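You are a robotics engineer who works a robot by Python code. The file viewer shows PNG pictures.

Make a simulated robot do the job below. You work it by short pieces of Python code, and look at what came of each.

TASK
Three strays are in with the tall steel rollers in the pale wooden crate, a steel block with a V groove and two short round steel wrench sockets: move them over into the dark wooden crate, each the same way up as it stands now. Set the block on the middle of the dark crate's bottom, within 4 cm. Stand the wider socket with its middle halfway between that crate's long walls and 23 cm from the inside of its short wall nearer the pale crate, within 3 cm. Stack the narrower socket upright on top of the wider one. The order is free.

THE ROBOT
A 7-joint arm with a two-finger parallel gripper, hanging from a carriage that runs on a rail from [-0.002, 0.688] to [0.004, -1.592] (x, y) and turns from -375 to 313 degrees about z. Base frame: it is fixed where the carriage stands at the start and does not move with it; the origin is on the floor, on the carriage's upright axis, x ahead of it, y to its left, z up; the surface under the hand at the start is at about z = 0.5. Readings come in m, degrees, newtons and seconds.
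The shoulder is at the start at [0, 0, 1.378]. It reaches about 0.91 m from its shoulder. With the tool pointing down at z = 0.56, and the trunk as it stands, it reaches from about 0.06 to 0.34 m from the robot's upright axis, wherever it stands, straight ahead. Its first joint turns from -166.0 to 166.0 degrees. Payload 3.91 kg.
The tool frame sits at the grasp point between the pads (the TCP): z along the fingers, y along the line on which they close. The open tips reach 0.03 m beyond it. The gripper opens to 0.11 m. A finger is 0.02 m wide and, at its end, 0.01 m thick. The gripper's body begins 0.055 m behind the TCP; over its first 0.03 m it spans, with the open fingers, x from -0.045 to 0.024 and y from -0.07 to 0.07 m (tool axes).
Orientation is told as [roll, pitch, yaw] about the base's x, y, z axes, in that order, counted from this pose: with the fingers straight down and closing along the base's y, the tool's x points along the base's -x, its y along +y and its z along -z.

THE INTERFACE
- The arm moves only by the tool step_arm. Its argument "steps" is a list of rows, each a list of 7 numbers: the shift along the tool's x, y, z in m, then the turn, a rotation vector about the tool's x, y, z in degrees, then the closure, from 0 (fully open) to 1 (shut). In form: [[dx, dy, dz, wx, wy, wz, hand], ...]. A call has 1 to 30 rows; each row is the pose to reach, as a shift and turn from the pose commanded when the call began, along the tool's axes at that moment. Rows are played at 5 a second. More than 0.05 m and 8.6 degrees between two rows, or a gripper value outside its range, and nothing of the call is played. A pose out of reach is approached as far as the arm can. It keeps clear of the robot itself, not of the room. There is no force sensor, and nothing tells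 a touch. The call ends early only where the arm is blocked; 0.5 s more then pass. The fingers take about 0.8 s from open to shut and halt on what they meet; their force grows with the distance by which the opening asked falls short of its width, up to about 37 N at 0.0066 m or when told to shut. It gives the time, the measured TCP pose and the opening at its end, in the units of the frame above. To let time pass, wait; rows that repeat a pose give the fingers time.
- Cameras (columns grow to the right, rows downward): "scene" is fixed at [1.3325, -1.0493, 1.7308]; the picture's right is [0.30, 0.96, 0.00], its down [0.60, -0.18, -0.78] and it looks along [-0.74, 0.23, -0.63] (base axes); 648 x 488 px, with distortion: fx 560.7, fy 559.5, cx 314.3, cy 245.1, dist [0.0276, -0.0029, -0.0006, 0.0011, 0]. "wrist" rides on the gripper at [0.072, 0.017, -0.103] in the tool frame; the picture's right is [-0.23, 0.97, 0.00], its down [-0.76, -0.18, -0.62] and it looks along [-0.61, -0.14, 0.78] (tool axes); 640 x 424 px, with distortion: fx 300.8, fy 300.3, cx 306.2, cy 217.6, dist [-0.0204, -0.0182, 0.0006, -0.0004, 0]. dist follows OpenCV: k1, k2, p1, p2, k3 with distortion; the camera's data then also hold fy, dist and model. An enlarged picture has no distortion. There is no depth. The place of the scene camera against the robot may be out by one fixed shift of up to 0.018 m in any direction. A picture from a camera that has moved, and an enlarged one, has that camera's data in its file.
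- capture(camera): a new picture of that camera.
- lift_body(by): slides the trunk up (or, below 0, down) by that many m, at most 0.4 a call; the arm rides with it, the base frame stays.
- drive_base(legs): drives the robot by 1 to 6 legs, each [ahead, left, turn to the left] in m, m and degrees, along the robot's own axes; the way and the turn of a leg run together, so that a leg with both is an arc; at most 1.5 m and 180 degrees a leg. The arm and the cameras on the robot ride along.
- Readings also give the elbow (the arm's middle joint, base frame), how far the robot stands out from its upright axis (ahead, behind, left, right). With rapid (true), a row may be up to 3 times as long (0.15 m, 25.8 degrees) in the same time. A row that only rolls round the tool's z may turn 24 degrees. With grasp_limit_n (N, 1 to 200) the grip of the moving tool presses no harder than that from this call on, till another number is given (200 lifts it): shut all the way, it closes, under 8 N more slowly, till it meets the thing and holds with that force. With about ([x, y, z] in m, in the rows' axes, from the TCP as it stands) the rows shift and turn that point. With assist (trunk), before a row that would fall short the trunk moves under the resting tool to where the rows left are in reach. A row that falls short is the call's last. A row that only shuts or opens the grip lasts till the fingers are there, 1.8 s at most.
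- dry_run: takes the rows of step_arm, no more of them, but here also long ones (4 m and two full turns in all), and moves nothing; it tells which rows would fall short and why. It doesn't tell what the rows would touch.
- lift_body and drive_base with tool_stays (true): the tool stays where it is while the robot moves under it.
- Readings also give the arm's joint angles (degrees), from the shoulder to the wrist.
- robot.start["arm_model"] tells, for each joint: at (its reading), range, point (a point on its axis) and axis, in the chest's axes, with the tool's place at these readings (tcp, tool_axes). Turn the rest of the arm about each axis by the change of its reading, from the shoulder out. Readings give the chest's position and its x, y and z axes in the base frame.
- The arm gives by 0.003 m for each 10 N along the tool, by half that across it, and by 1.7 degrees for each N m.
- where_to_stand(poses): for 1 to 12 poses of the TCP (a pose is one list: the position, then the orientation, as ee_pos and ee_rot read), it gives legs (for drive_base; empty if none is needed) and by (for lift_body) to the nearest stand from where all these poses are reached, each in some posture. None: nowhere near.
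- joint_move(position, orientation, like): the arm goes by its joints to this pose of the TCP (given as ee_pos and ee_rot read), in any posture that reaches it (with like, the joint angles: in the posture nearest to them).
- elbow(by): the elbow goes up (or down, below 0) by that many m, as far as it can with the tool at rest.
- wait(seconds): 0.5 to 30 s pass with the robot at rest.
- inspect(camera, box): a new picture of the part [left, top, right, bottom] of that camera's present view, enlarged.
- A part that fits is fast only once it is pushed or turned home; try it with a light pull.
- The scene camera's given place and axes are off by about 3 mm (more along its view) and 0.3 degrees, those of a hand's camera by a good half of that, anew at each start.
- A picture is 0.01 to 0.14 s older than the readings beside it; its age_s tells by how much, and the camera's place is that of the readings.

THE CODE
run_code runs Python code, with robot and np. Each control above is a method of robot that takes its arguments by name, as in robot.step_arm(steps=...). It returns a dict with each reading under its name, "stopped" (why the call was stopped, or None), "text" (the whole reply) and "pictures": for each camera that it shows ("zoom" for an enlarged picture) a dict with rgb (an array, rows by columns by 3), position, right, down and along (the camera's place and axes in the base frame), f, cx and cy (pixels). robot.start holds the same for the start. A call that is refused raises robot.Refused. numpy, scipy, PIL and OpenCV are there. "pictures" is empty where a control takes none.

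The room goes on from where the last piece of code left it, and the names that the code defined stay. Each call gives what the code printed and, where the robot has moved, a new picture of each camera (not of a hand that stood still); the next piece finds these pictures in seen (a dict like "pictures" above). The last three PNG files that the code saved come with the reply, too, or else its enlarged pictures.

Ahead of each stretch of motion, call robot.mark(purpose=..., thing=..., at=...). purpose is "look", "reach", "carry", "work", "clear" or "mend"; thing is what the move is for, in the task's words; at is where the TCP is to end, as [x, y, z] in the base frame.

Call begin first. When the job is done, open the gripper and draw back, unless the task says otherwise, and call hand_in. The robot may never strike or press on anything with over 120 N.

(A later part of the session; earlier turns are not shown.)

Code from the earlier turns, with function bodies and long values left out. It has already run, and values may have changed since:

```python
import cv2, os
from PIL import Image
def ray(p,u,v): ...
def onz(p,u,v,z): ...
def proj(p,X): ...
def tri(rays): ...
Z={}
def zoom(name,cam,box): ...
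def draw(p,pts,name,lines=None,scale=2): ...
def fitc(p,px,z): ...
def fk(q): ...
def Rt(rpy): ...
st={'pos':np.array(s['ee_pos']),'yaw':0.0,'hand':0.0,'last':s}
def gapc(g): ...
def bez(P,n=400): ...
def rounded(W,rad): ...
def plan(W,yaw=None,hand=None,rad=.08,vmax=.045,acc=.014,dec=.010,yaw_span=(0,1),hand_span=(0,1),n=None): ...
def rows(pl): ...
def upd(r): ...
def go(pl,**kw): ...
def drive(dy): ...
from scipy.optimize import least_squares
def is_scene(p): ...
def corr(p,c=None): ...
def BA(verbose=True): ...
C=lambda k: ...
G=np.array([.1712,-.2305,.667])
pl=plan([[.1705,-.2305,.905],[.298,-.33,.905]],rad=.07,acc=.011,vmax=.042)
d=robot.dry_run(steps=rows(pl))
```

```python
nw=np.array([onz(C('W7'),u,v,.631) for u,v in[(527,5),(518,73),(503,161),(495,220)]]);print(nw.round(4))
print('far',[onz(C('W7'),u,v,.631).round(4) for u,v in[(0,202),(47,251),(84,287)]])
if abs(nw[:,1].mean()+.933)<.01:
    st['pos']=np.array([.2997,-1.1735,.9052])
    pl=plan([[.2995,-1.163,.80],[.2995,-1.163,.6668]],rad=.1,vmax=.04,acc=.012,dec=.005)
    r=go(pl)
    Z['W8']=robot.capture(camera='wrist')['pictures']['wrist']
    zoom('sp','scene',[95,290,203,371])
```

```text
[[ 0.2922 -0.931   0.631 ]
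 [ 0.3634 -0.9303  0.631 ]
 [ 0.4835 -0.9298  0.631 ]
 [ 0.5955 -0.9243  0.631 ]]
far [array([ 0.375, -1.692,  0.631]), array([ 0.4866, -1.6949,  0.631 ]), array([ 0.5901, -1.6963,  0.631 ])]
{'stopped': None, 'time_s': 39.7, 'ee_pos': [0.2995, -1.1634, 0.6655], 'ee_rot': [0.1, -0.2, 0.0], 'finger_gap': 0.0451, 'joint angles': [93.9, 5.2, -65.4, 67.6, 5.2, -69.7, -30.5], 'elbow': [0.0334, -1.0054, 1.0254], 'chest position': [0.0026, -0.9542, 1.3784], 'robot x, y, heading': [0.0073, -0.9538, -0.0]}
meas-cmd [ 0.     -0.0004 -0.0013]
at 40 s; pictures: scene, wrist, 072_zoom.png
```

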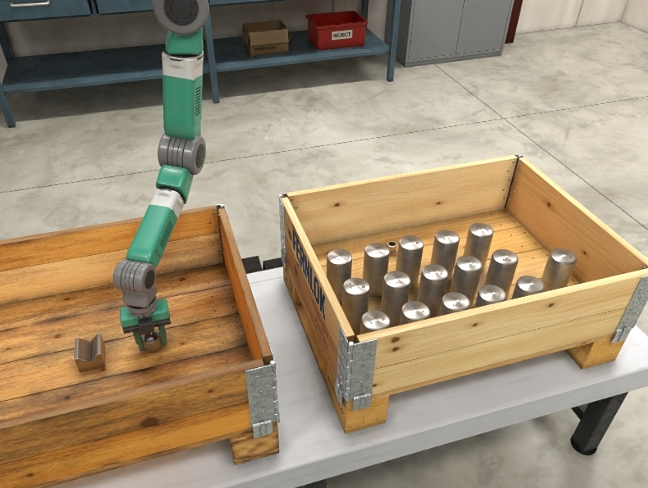

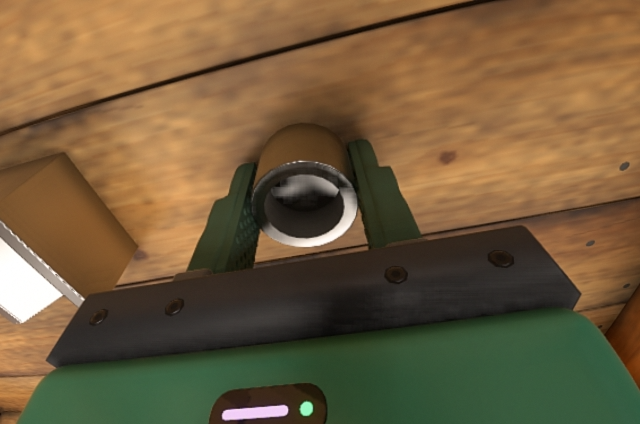

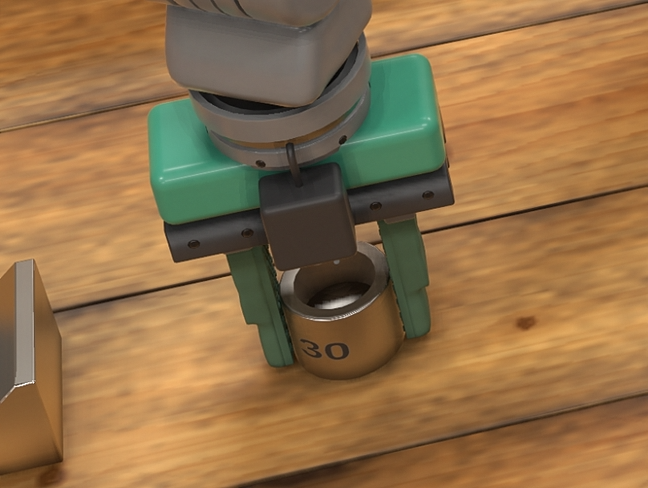

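```python
robot.mark(purpose='clear',thing='wider socket',at=[.131,-1.124,.895])
h=gapc(.064)
st['hand']=h
pl=[(st['pos'].copy(),0.0,h)]+plan([[.2995,-1.163,.80],[.131,-1.124,.895]],yaw=-42,yaw_span=(.15,1),rad=.075,acc=.014,dec=.011)
for p,y,hh in pl:print(p.round(3),round(y,1),round(hh,2))
d=robot.dry_run(steps=rows(pl));print(d['text'])
if 'every row is in reach' in d['text']:
    r=go(pl)
    Z['W9']=robot.capture(camera='wrist')['pictures']['wrist']
    zoom('sp2','scene',[125,320,179,361])
```

```text
[ 0.3   -1.163  0.667] 0.0 0.42
[ 0.3   -1.163  0.679] 0.0 0.42
[ 0.3   -1.163  0.705] -0.2 0.42
[ 0.299 -1.163  0.742] -2.4 0.42
[ 0.288 -1.16   0.781] -6.6 0.42
[ 0.265 -1.155  0.814] -12.3 0.42
[ 0.233 -1.148  0.837] -18.8 0.42
[ 0.199 -1.14   0.857] -25.5 0.42
[ 0.169 -1.133  0.874] -31.8 0.42
[ 0.148 -1.128  0.885] -37.1 0.42
[ 0.135 -1.125  0.893] -40.7 0.42
[ 0.131 -1.124  0.895] -42.0 0.42
every row is in reach
{'stopped': None, 'time_s': 42.8, 'ee_pos': [0.1299, -1.126, 0.8931], 'ee_rot': [0.5, 0.1, -42.0], 'finger_gap': 0.0644, 'joint angles': [104.1, -34.9, -31.2, 132.1, -17.3, -101.2, -39.2], 'elbow': [0.0656, -0.7874, 1.069], 'chest position': [0.0025, -0.9542, 1.3789], 'robot x, y, heading': [0.0073, -0.9538, -0.0]}
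meas-cmd [-0.0011 -0.002  -0.0019]
at 43 s; pictures: scene, wrist, 077_zoom.png
```

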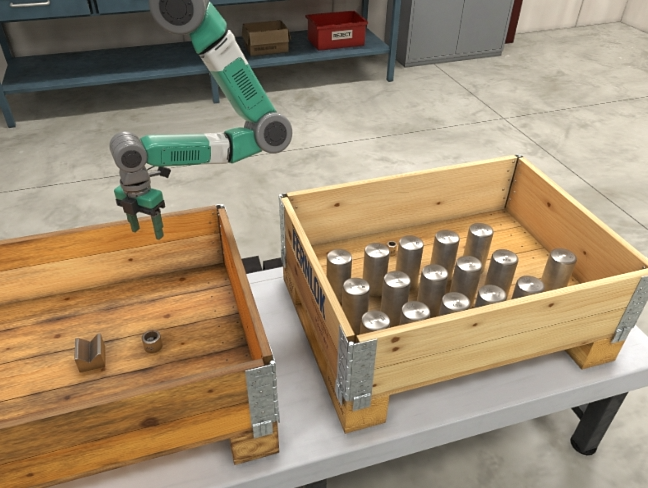

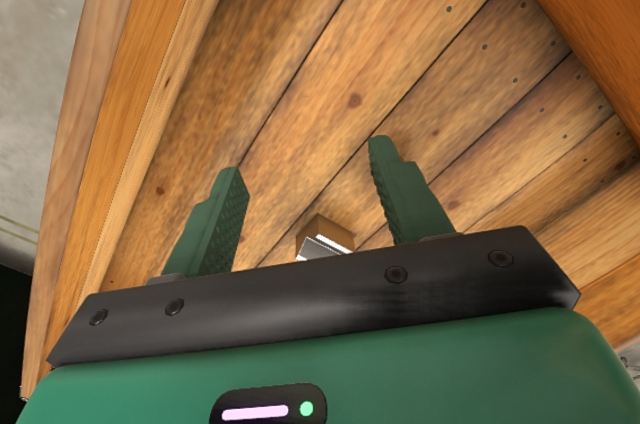

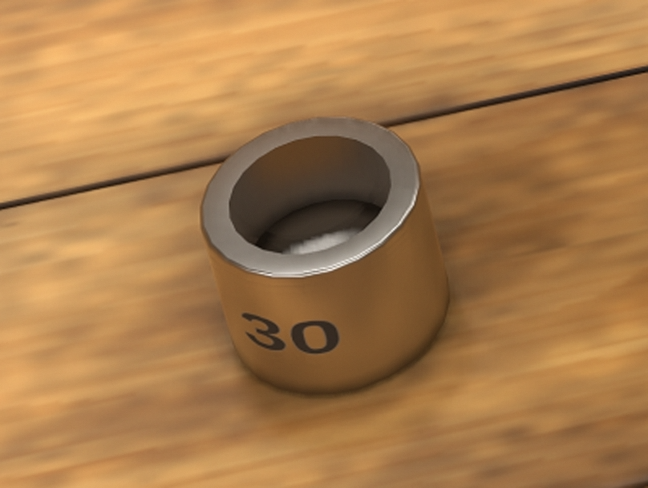

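```python
print('wide by scene',fitc(C('sp2'),[(201,218),(420,178),(330,117),(290,278),(250,140),(385,245),(390,130),(225,260)],.669)[:2])
robot.mark(purpose='reach',thing='narrower socket',at=[.1286,-.435,.670])
r=drive(0.690)
Z['W10']=robot.capture(camera='wrist')['pictures']['wrist']
zoom('w19d','wrist',[245,35,351,105])
```

```text
wide by scene (array([ 0.2964, -1.1657]), np.float64(0.0457))
{'stopped': None, 'time_s': 46.8, 'ee_pos': [0.1277, -0.4329, 0.8937], 'ee_rot': [0.4, 0.2, -41.9], 'finger_gap': 0.0644, 'joint angles': [104.1, -34.8, -31.3, 132.1, -17.3, -101.2, -39.2], 'elbow': [0.0617, -0.0936, 1.0667], 'chest position': [0.0002, -0.2596, 1.3788], 'robot x, y, heading': [0.0029, -0.2582, -0.3]}
meas-cmd [-0.001  -0.0035 -0.0012]
at 47 s; pictures: scene, wrist, 081_zoom.png
```

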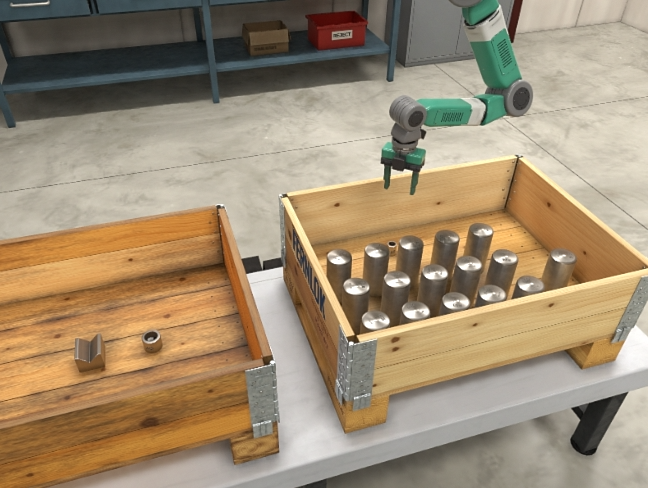

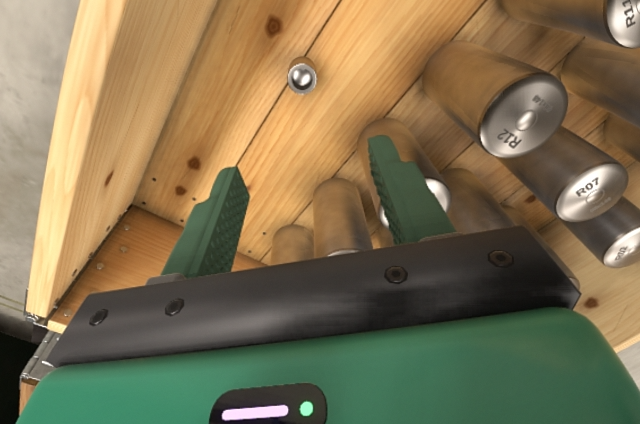

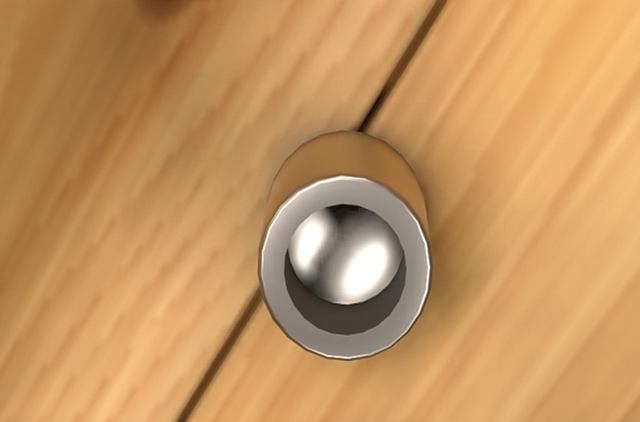

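```python
c19,d19,_=fitc(C('w19d'),[(258,268),(432,265),(343,176),(346,360),(283,203),(407,203),(285,334),(407,332)],.669);print(c19,d19)
print('wall top',[onz(C('W10'),u,v,.83).round(4) for u,v in[(130,0),(85,160),(48,305)]])
st['pos']=np.array([.1288,-.4312,.8945])
G=np.array([.1277,-.4335,.6705])
if np.linalg.norm(c19-[.1286,-.435])<.003:
    pl=plan([[.1285,-.4335,.80],G],rad=.08,vmax=.036,acc=.012,dec=.006,hand=gapc(.055),hand_span=(0,.6))
    pl.append((pl[-1][0],pl[-1][1],1.0))
    d=robot.dry_run(steps=rows(pl));print(d['text'])
    if 'every row is in reach' in d['text']:
        r=go(pl)
        Z['W11']=robot.capture(camera='wrist')['pictures']['wrist']
        zoom('w19g','wrist',[200,95,420,241])
```

```text
[ 0.1297 -0.4357] 0.0298
wall top [array([ 0.0237, -0.4191,  0.83  ]), array([ 0.0242, -0.5174,  0.83  ]), array([ 0.023 , -0.7008,  0.83  ])]
every row is in reach
{'stopped': None, 'time_s': 49.9, 'ee_pos': [0.1274, -0.43, 0.6693], 'ee_rot': [0.5, 0.3, -41.9], 'finger_gap': 0.0298, 'joint angles': [106.4, -26.6, -26.5, 90.2, -12.3, -67.1, -35.6], 'elbow': [0.0535, -0.1429, 1.0426], 'chest position': [0.0002, -0.2592, 1.3784], 'robot x, y, heading': [0.0029, -0.2578, -0.3]}
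meas-cmd [-0.0003  0.0035 -0.0012]
at 50 s; pictures: scene, wrist, 086_zoom.png
```

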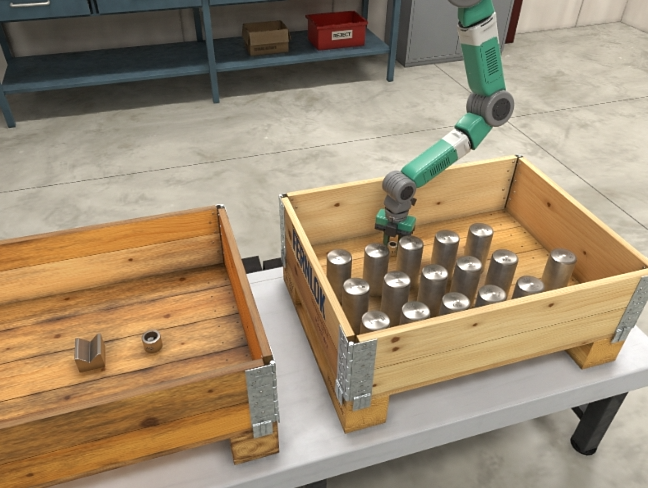

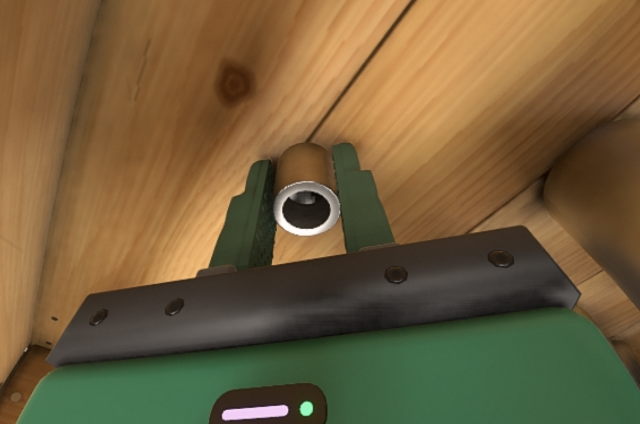

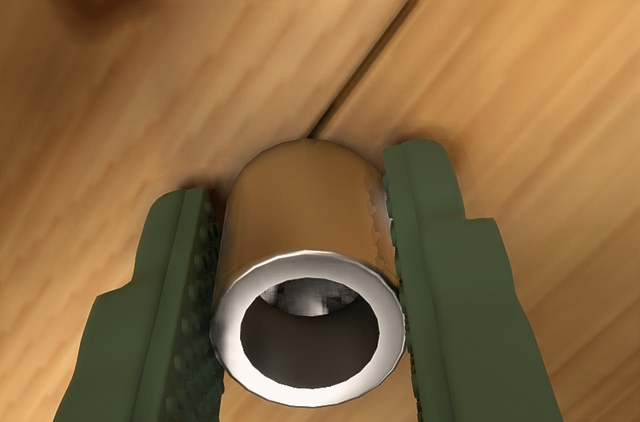

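```python
T11=st['meas'].copy();R11m=Rt(st['last']['ee_rot'])
for z in(.667,.669,.671):
    c,dd,_=fitc(C('w19g'),[(211,335),(406,325),(308,250),(310,408),(240,275),(378,272),(240,385),(380,382)],z);print(z,c,dd,(R11m.T@(np.r_[c,z]-T11)).round(4),fitc(C('w19g'),[(240,336),(379,329),(308,277),(310,389)],z)[:2])
c,dd,_=fitc(C('w19g'),[(308,138),(240,171),(372,166),(270,146),(345,146),(230,190)],.631);print('base',c,dd,(R11m.T@(np.r_[c,.631]-T11)).round(4))
```

```text
0.667 [ 0.1313 -0.4348] 0.0298 [-0.0061 -0.001   0.0023] (array([ 0.1316, -0.4349]), np.float64(0.0213))
0.669 [ 0.1305 -0.4336] 0.0293 [-0.0047 -0.0006  0.0003] (array([ 0.1307, -0.4337]), np.float64(0.0209))
0.671 [ 0.1296 -0.4324] 0.0287 [-0.0032 -0.0003 -0.0017] (array([ 0.1298, -0.4325]), np.float64(0.0205))
base [ 0.1309 -0.4339] 0.0298 [-0.0054 -0.0009  0.0383]
at 50 s; pictures: none, as the robot has not moved
```

```python
st['pos']=np.array([.1278,-.4315,.670])
pl=plan([[.130,-.4315,.905],[.293,-.48,.905]],yaw=0,yaw_span=(.45,1),rad=.075,acc=.012,vmax=.043)
for p,y,hh in pl:print(p.round(3),round(y,1))
d=robot.dry_run(steps=rows(pl));print(d['text'])
if 'every row is in reach' in d['text']:
    robot.mark(purpose='carry',thing='narrower socket',at=[.295,-1.163,.707])
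    r=go(pl)
```

```text
[ 0.128 -0.432  0.681] -42.0
[ 0.128 -0.432  0.703] -42.0
[ 0.128 -0.432  0.736] -42.0
[ 0.129 -0.432  0.776] -42.0
[ 0.129 -0.432  0.815] -42.0
[ 0.132 -0.432  0.855] -41.9
[ 0.15  -0.438  0.889] -39.1
[ 0.185 -0.448  0.904] -32.9
[ 0.222 -0.459  0.905] -24.7
[ 0.253 -0.468  0.905] -16.0
[ 0.275 -0.475  0.905] -8.0
[ 0.289 -0.479  0.905] -2.2
[ 0.293 -0.48   0.905] 0.0
every row is in reach
Traceback (most recent call last):
  File "code36", line 8, in <module>
    r=go(pl)
  File "code17", line 9, in go
    r=robot.step_arm(steps=rows(pl),**kw);st['yaw']=float(pl[-1][1]);st['hand']=float(pl[-1][2]);st['pos']=np.array(pl[-1][0]);upd(r)
Refused: row 10 steps farther than a row can; nothing moved
at 50 s; pictures: scene, wrist
```

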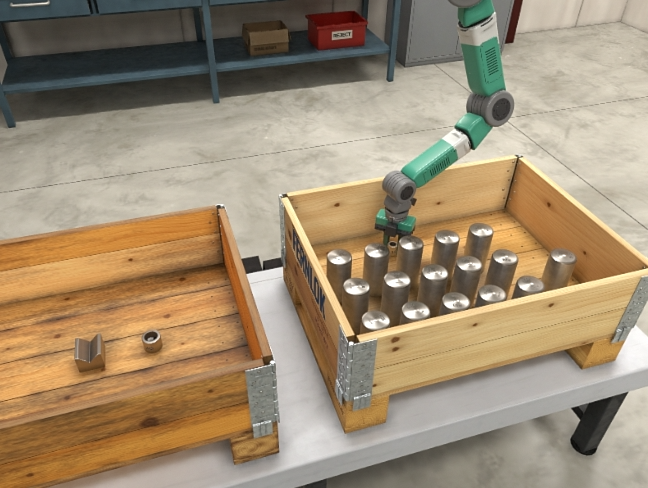

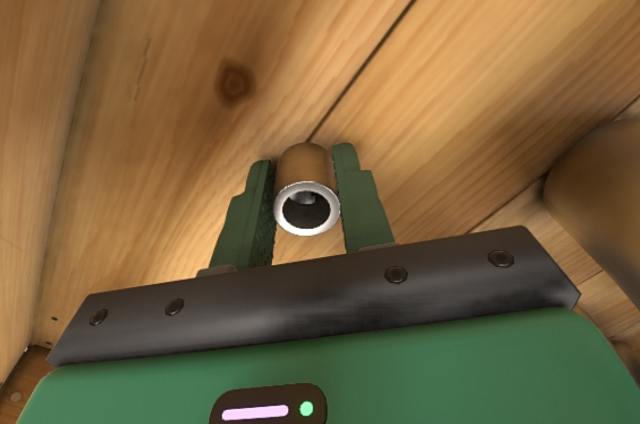

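```python
pl=plan([[.130,-.4315,.905],[.293,-.48,.905]],yaw=0,yaw_span=(.3,1),rad=.075,acc=.012,vmax=.043)
print(np.diff([y for _,y,_ in pl]).round(1))
robot.mark(purpose='carry',thing='narrower socket',at=[.295,-1.163,.707])
r=go(pl)
```

```text
[0.  0.  0.  1.7 4.  5.6 6.6 6.9 6.5 5.5 3.8 1.4]
{'stopped': None, 'time_s': 53.0, 'ee_pos': [0.29, -0.4821, 0.9022], 'ee_rot': [0.6, -0.1, -0.1], 'finger_gap': 0.0298, 'joint angles': [97.5, -1.9, -58.8, 111.5, -1.2, -110.9, -39.3], 'elbow': [0.0306, -0.2722, 1.024], 'chest position': [0.0001, -0.2591, 1.379], 'robot x, y, heading': [0.0029, -0.2578, -0.3]}
meas-cmd [-0.003  -0.0021 -0.0028]
at 53 s; pictures: scene, wrist
```

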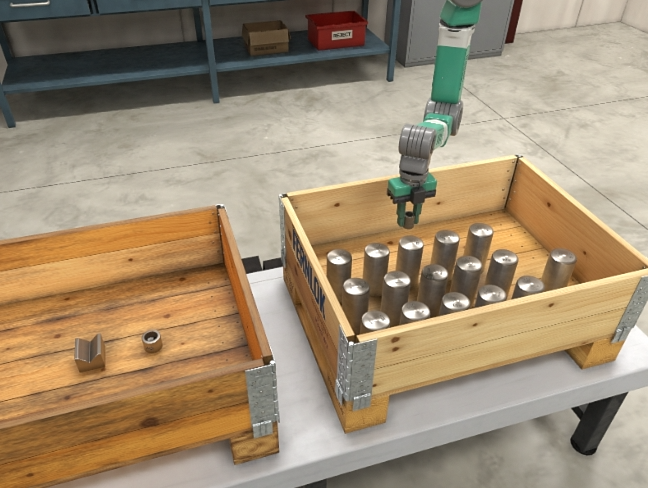

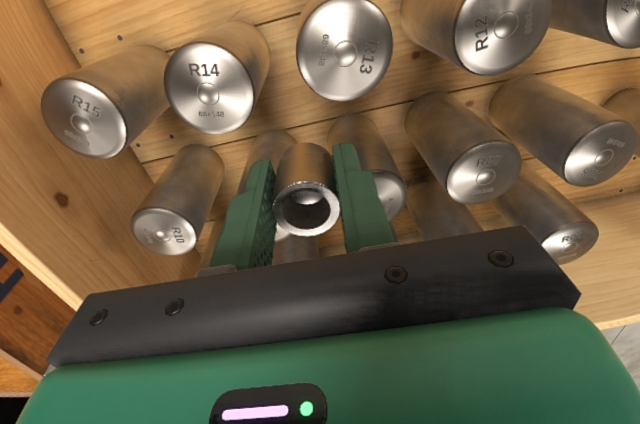

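```python
robot.mark(purpose='carry',thing='narrower socket',at=[.295,-1.163,.707])
r=drive(-0.681)
Z['W12']=robot.capture(camera='wrist')['pictures']['wrist']
zoom('w30e','wrist',[250,30,356,100])
```

```text
{'stopped': None, 'time_s': 56.8, 'ee_pos': [0.2935, -1.1638, 0.9029], 'ee_rot': [0.6, -0.1, -0.4], 'finger_gap': 0.0298, 'joint angles': [97.4, -1.8, -58.9, 111.5, -1.1, -110.9, -39.1], 'elbow': [0.0329, -0.9505, 1.0233], 'chest position': [0.0034, -0.94, 1.3795], 'robot x, y, heading': [0.0038, -0.9372, -0.6]}
meas-cmd [-0.0028 -0.0029 -0.0026]
at 57 s; pictures: scene, wrist, 095_zoom.png
```

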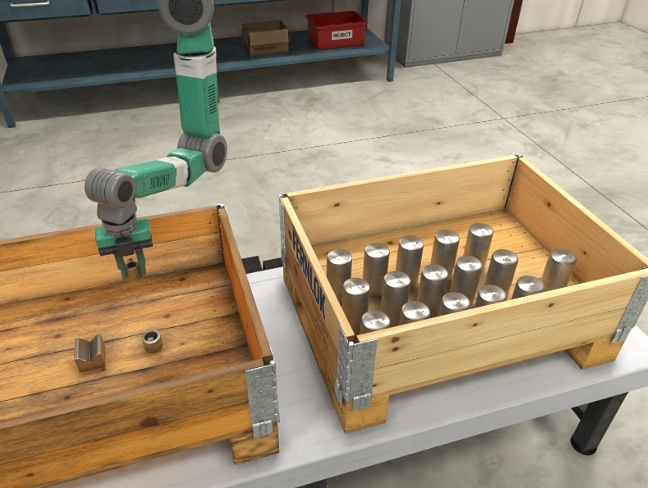

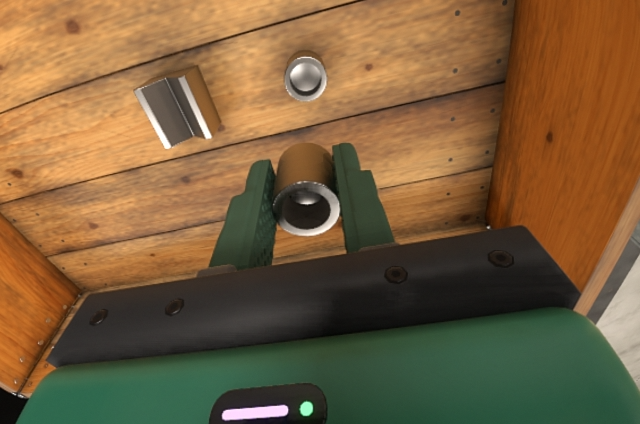

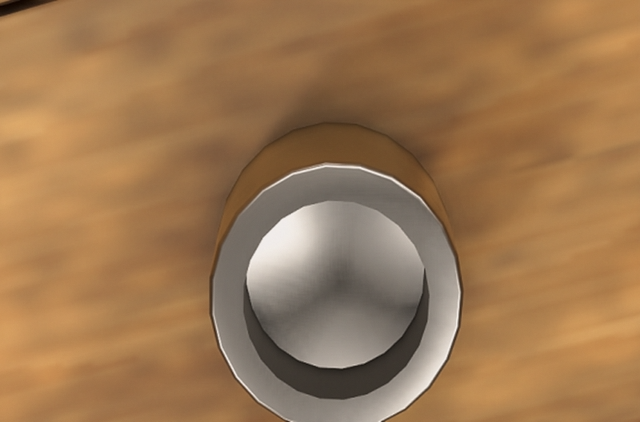

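```python
cw,dw,_=fitc(C('w30e'),[(209,300),(463,292),(332,163),(245,198),(425,197),(240,388),(436,385)],.669);print(cw,dw,fitc(C('w30e'),[(243,300),(429,295),(335,200),(338,399)],.669)[:2])
OFF=np.array([-.0054,-.0007,.0383])
def rows_m(pl,fix=(0,0)):
    Rc=Rt(st['last']['ee_rot']);n=len(pl);out=[]
    for i,(p,y,h) in enumerate(pl):
        w=Rc.T@np.array([fix[0],fix[1],y-st['yaw']])*[min(1,(i+1)/n*1.3)]*3 if False else Rc.T@np.array([fix[0]*(i+1)/n,fix[1]*(i+1)/n,y-st['yaw']])
        out.append([*map(float,Rc.T@(p-st['pos'])),*map(float,w),float(h)])
    return out
def gom(pl,fix=(0,0),**kw):
    r=robot.step_arm(steps=rows_m(pl,fix),**kw);st['yaw']=float(pl[-1][1]);st['hand']=float(pl[-1][2]);st['pos']=np.array(pl[-1][0]);upd(r)
    print('meas-cmd',(st['meas']-st['pos']).round(4));return r
st['pos']=st['meas']+[0,0,.0005]
tg=np.r_[cw,.669]-Rt([0,0,-.4])@OFF;print(tg)
if np.linalg.norm(cw-[.301,-1.163])<.006:
    pl=plan([[tg[0],tg[1],.80],[tg[0],tg[1],.725]],rad=.07,vmax=.04,acc=.012,dec=.006)
    r=gom(pl,fix=(-.4,.1))
    zoom('st1w','wrist',[215,85,395,204]);zoom('st1s','scene',[110,290,191,351+10])
```

```text
[ 0.3018 -1.1623] 0.0459 (array([ 0.3016, -1.1623]), np.float64(0.0333))
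[ 0.29640502 -1.16156232  0.7073    ]
{'stopped': None, 'time_s': 59.0, 'ee_pos': [0.297, -1.1623, 0.7241], 'ee_rot': [0.2, 0.2, -0.5], 'finger_gap': 0.0298, 'joint angles': [92.5, -0.7, -55.2, 81.1, -0.6, -80.9, -37.3], 'elbow': [0.032, -0.9564, 1.0235], 'chest position': [0.0025, -0.9403, 1.3789], 'robot x, y, heading': [0.0037, -0.9375, -0.6]}
meas-cmd [ 0.0006 -0.0007 -0.0009]
at 59 s; pictures: scene, wrist, 098_zoom.png, 099_zoom.png
```

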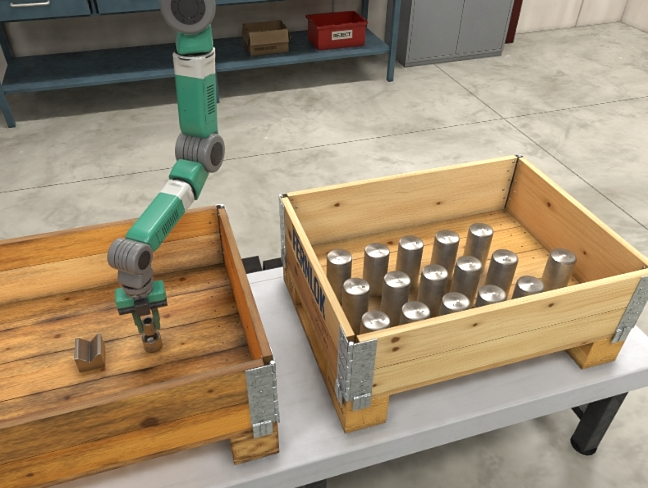

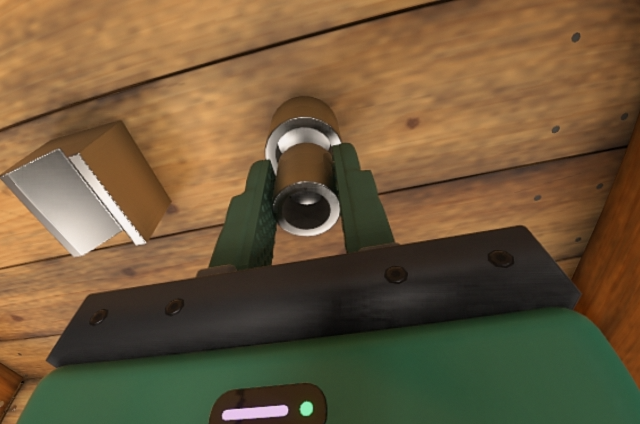

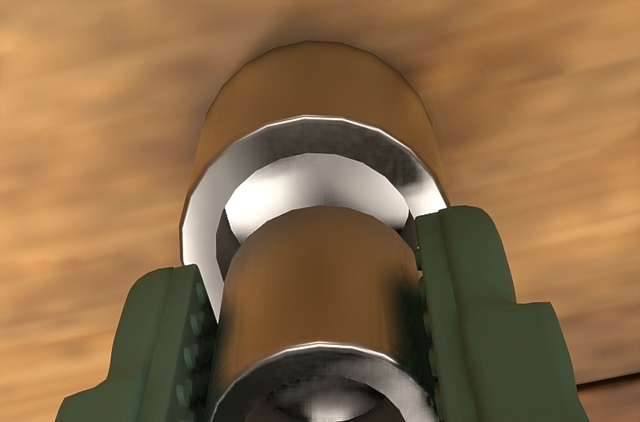

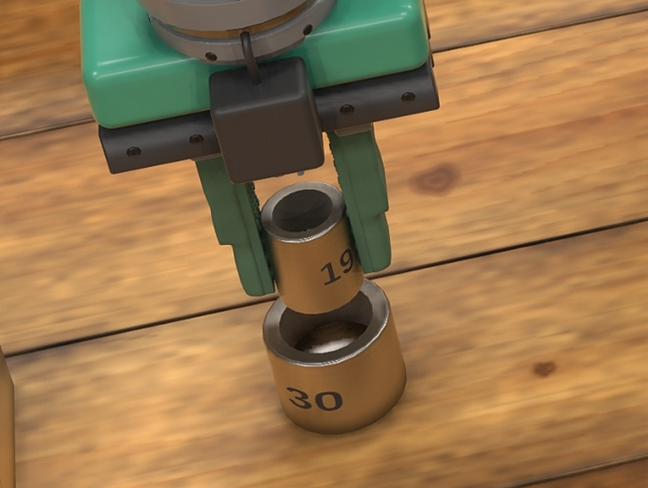

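```python
def fitk(p,px,z,D):
    P=np.array([onz(p,u,v,z)[:2] for u,v in px]);c0=fitc(p,px,z)[0]
    so=least_squares(lambda c:np.linalg.norm(P-c,axis=1)-D/2,c0);return so.x.round(4),np.abs(so.fun).max().round(4)
zb=st['meas'][2]-.0383
wo=[(180,235),(187,195),(208,163),(240,137),(276,121),(312,115),(348,118),(384,132),(413,152),(436,183),(182,260)]
wi=[(217,240),(224,205),(238,184),(258,167),(283,156),(313,152),(342,155),(369,166),(393,186),(409,210)]
nb=[(229,268),(240,245),(262,223),(290,210),(322,205),(354,210),(384,222),(405,242),(416,260)]
print('wrist wide',fitc(C('st1w'),wo,.669)[:2],fitk(C('st1w'),wo,.669,.0453),fitk(C('st1w'),wi,.669,.0333),'narrow',fitc(C('st1w'),nb,zb)[:2],fitk(C('st1w'),nb,zb,.030))
print('scene wide',fitk(C('st1s'),[(262,328),(390,309),(318,366),(280,357),(365,348),(375,283),(270,307)],.669,.0453),'narrow top',fitk(C('st1s'),[(260,216),(346,203),(310,181),(296,243),(278,190),(330,230)],zb+.0372,.030),'narrow bot',fitk(C('st1s'),[(282,300),(296,311),(316,314),(340,308),(356,295)],zb,.030))
def circ(c,z,D,n=60):
    a=np.linspace(0,2*np.pi,n);return np.c_[c[0]+D/2*np.cos(a),c[1]+D/2*np.sin(a),np.full(n,z)]
```

```text
wrist wide (array([ 0.3005, -1.1641]), np.float64(0.0445)) (array([ 0.301, -1.164]), np.float64(0.0004)) (array([ 0.3007, -1.1641]), np.float64(0.0004)) narrow (array([ 0.3005, -1.1628]), np.float64(0.0301)) (array([ 0.3005, -1.1627]), np.float64(0.0002))
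scene wide (array([ 0.296 , -1.1658]), np.float64(0.0003)) narrow top (array([ 0.2937, -1.1643]), np.float64(0.0005)) narrow bot (array([ 0.2944, -1.1642]), np.float64(0.0002))
at 59 s; pictures: none, as the robot has not moved
```

```python
robot.mark(purpose='carry',thing='narrower socket',at=[.298,-1.1637,.704])
p0=st['pos'].copy()
pl=[(p0+[.001*a,-.0014*a,-dz],0.0,1.0) for a,dz in[(.6,.004),(1,.0095),(1,.0145),(1,.018),(1,.0198),(1,.0208)]]
r=gom(pl)
zoom('st2w','wrist',[215,85,395,204]);zoom('st2s','scene',[110,290,191,351+10])
```

```text
{'stopped': None, 'time_s': 60.3, 'ee_pos': [0.2957, -1.1645, 0.7072], 'ee_rot': [0.2, 0.3, -0.5], 'finger_gap': 0.0298, 'joint angles': [91.1, 1.4, -55.8, 76.7, 1.2, -77.8, -35.7], 'elbow': [0.0315, -0.9704, 1.0216], 'chest position': [0.0025, -0.9402, 1.3791], 'robot x, y, heading': [0.0037, -0.9375, -0.6]}
meas-cmd [-0.0017 -0.0015  0.003 ]
at 60 s; pictures: scene, wrist, 102_zoom.png, 103_zoom.png
```

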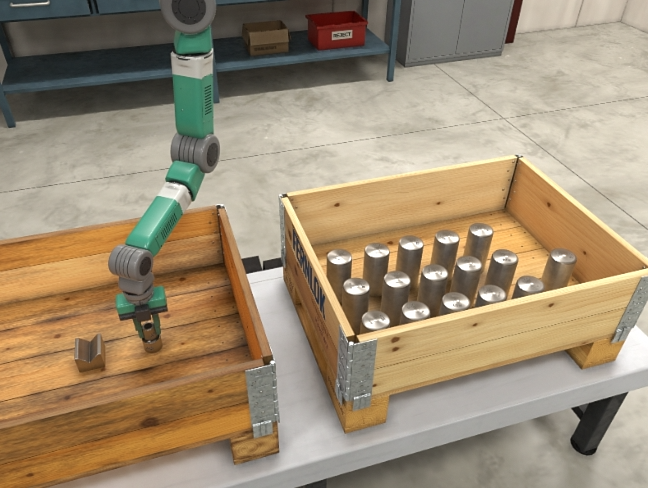

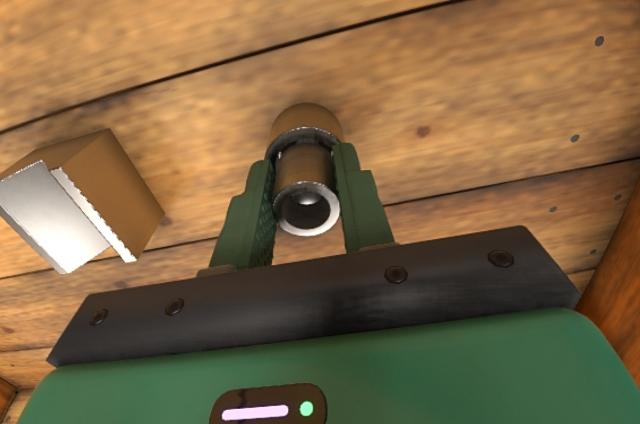

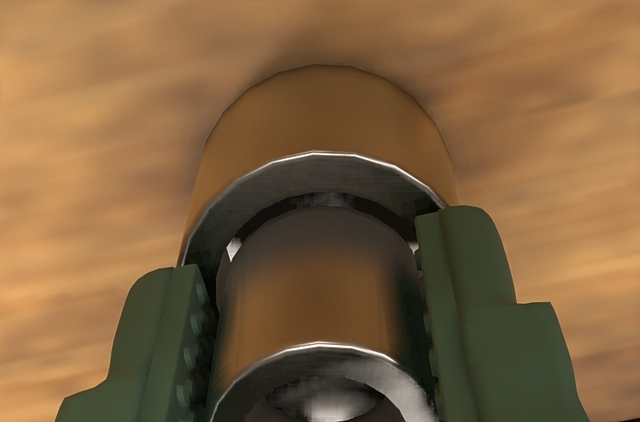

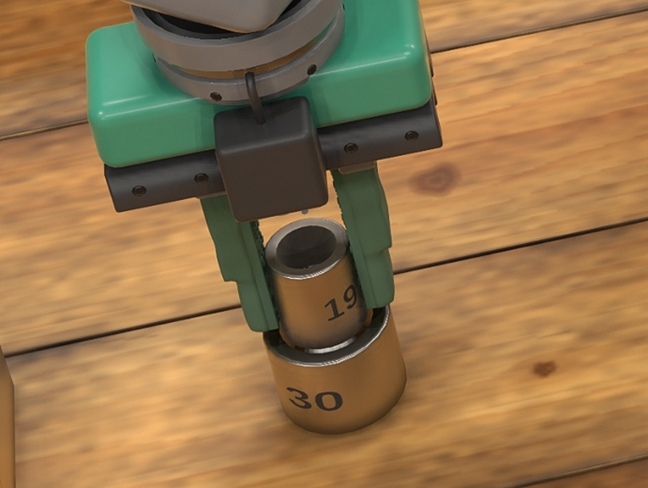

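```python
wo2=[(186,248),(208,207),(240,175),(277,158),(316,151),(353,154),(388,167),(420,186),(441,205)]
wi2=[(226,250),(238,230),(258,211),(285,197),(317,192),(349,195),(378,204),(402,220)]
print('wrist wide',fitk(C('st2w'),wo2,.669,.0453),fitk(C('st2w'),wi2,.669,.0333),'narrow',fitk(C('st2w'),nb,.669,.030))
print('scene wide',fitk(C('st2s'),[(262,328),(390,309),(318,366),(280,357),(365,348)],.669,.0453),'narrow top',fitk(C('st2s'),[(265,253),(350,240),(314,217),(301,279),(283,226),(335,266)],.669+.0372,.030),'narrow bot',fitk(C('st2s'),[(286,336),(300,346),(320,349),(344,342),(360,329)],.669,.030))
zoom('st2s2','scene',[133,325,173,355])
zoom('st2w2','wrist',[262,118,348,175])
```

```text
wrist wide (array([ 0.3018, -1.163 ]), np.float64(0.0006)) (array([ 0.3015, -1.163 ]), np.float64(0.0002)) narrow (array([ 0.3017, -1.1632]), np.float64(0.0002))
scene wide (array([ 0.296 , -1.1658]), np.float64(0.0003)) narrow top (array([ 0.2952, -1.1658]), np.float64(0.0005)) narrow bot (array([ 0.2956, -1.1662]), np.float64(0.0002))
at 60 s; pictures: 105_zoom.png, 106_zoom.png
```

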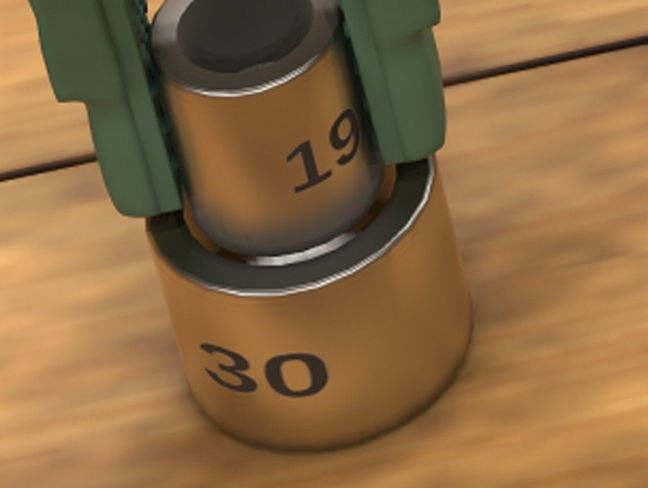

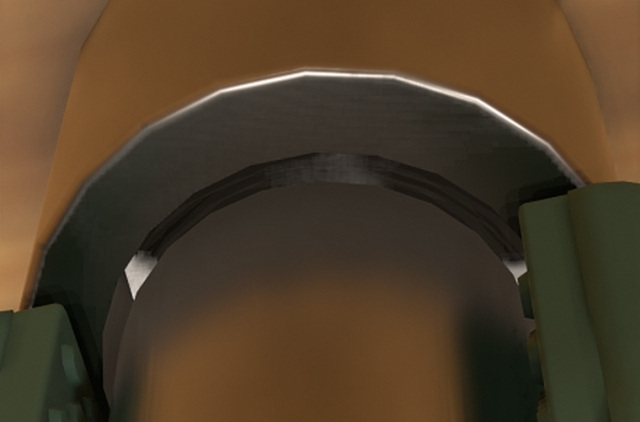

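```python
robot.mark(purpose='clear',thing='narrower socket',at=[.296,-1.164,.895])
p1=st['pos']+[-.0015,-.0005,.003]
pl=[(p1,0.0,1.0),(p1,0.0,gapc(.062))]
keep=st['pos'].copy();st['pos']=p1.copy();st['hand']=gapc(.062)
up=plan([[p1[0],p1[1],.895]],hand=0.0,hand_span=(.15,.8),acc=.012,dec=.012)
st['pos']=keep
r=gom(pl+up)
Z['W13']=robot.capture(camera='wrist')['pictures']['wrist']
zoom('f_w','wrist',[110,15,370,187]);zoom('f_s','scene',[65,295,173,376])
```

```text
{'stopped': None, 'time_s': 62.9, 'ee_pos': [0.2938, -1.164, 0.8956], 'ee_rot': [0.1, 0.3, -0.6], 'finger_gap': 0.1098, 'joint angles': [95.3, -2.0, -57.1, 110.3, -1.8, -109.5, -38.8], 'elbow': [0.036, -0.9516, 1.0233], 'chest position': [0.0025, -0.9402, 1.3787], 'robot x, y, heading': [0.0037, -0.9375, -0.6]}
meas-cmd [-0.0021 -0.0005  0.0006]
at 63 s; pictures: scene, wrist, 109_zoom.png, 110_zoom.png
```

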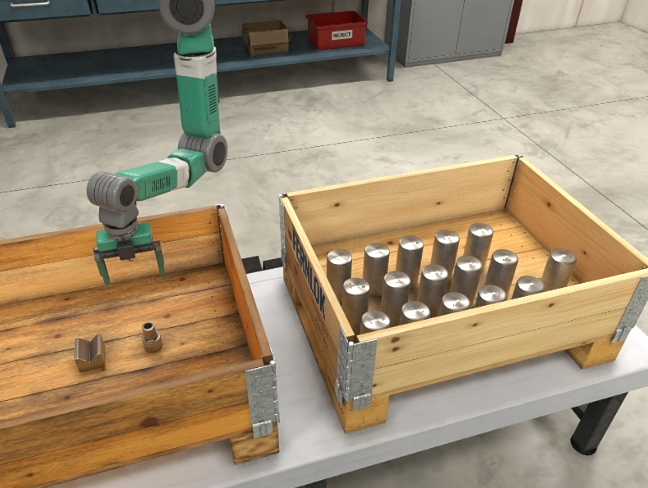

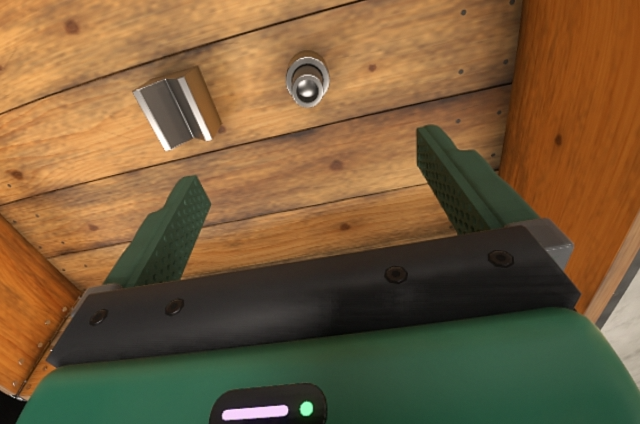

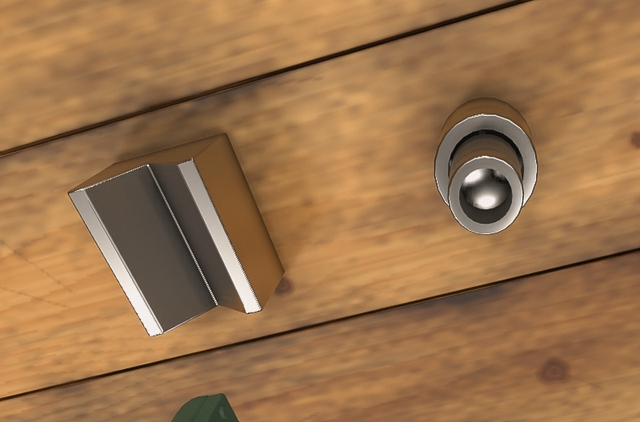

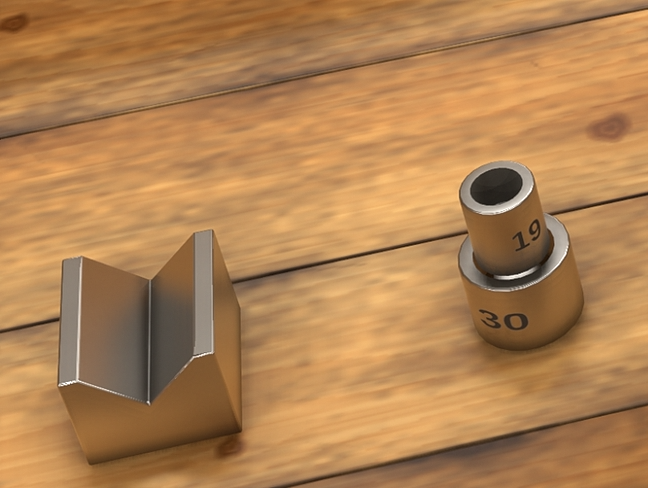

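```python
b=np.array([onz(C('f_w'),u,v,.681) for u,v in[(68,192),(192,157),(260,311),(151,336)]]).mean(0)
w=fitk(C('f_w'),[(434,165),(537,170),(487,113),(450,128),(522,130)],.669,.0453)[0]
n=fitk(C('f_w'),[(448,196),(523,194),(485,155),(487,235)],.7065,.03)[0]
near=np.mean([onz(C('W13'),u,v,.631)[1] for u,v in[(521,10),(513,85),(500,168)]]);far=np.mean([onz(C('W13'),u,v,.631)[1] for u,v in[(0,205),(48,256)]])
print('block',b.round(3),'middle',.301,round((near+far)/2,3),'| wide',w,'from near wall',round(near-w[1],3),'| narrow',n)
a=zoom('end_pale','scene',[270,130,648,430])['rgb'];o=Z['pale']['rgb']
Image.fromarray(np.hstack([o,a,cv2.absdiff(o,a)])).save('cmp.png')
```

```text
block [ 0.299 -1.309  0.681] middle 0.301 -1.303 | wide [ 0.3016 -1.1632] from near wall 0.233 | narrow [ 0.3018 -1.1633]
at 63 s; pictures: cmp.png
```

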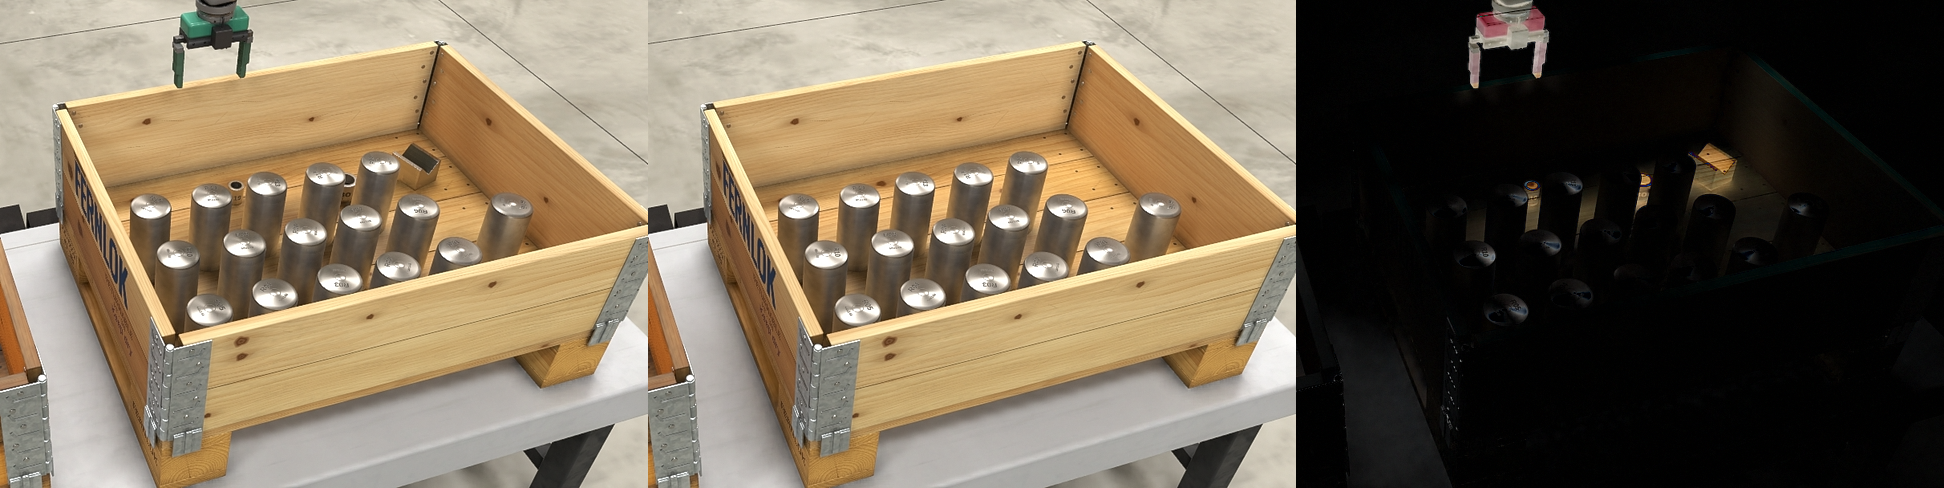

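Request:
hand_in()

```text
Handed in.
```

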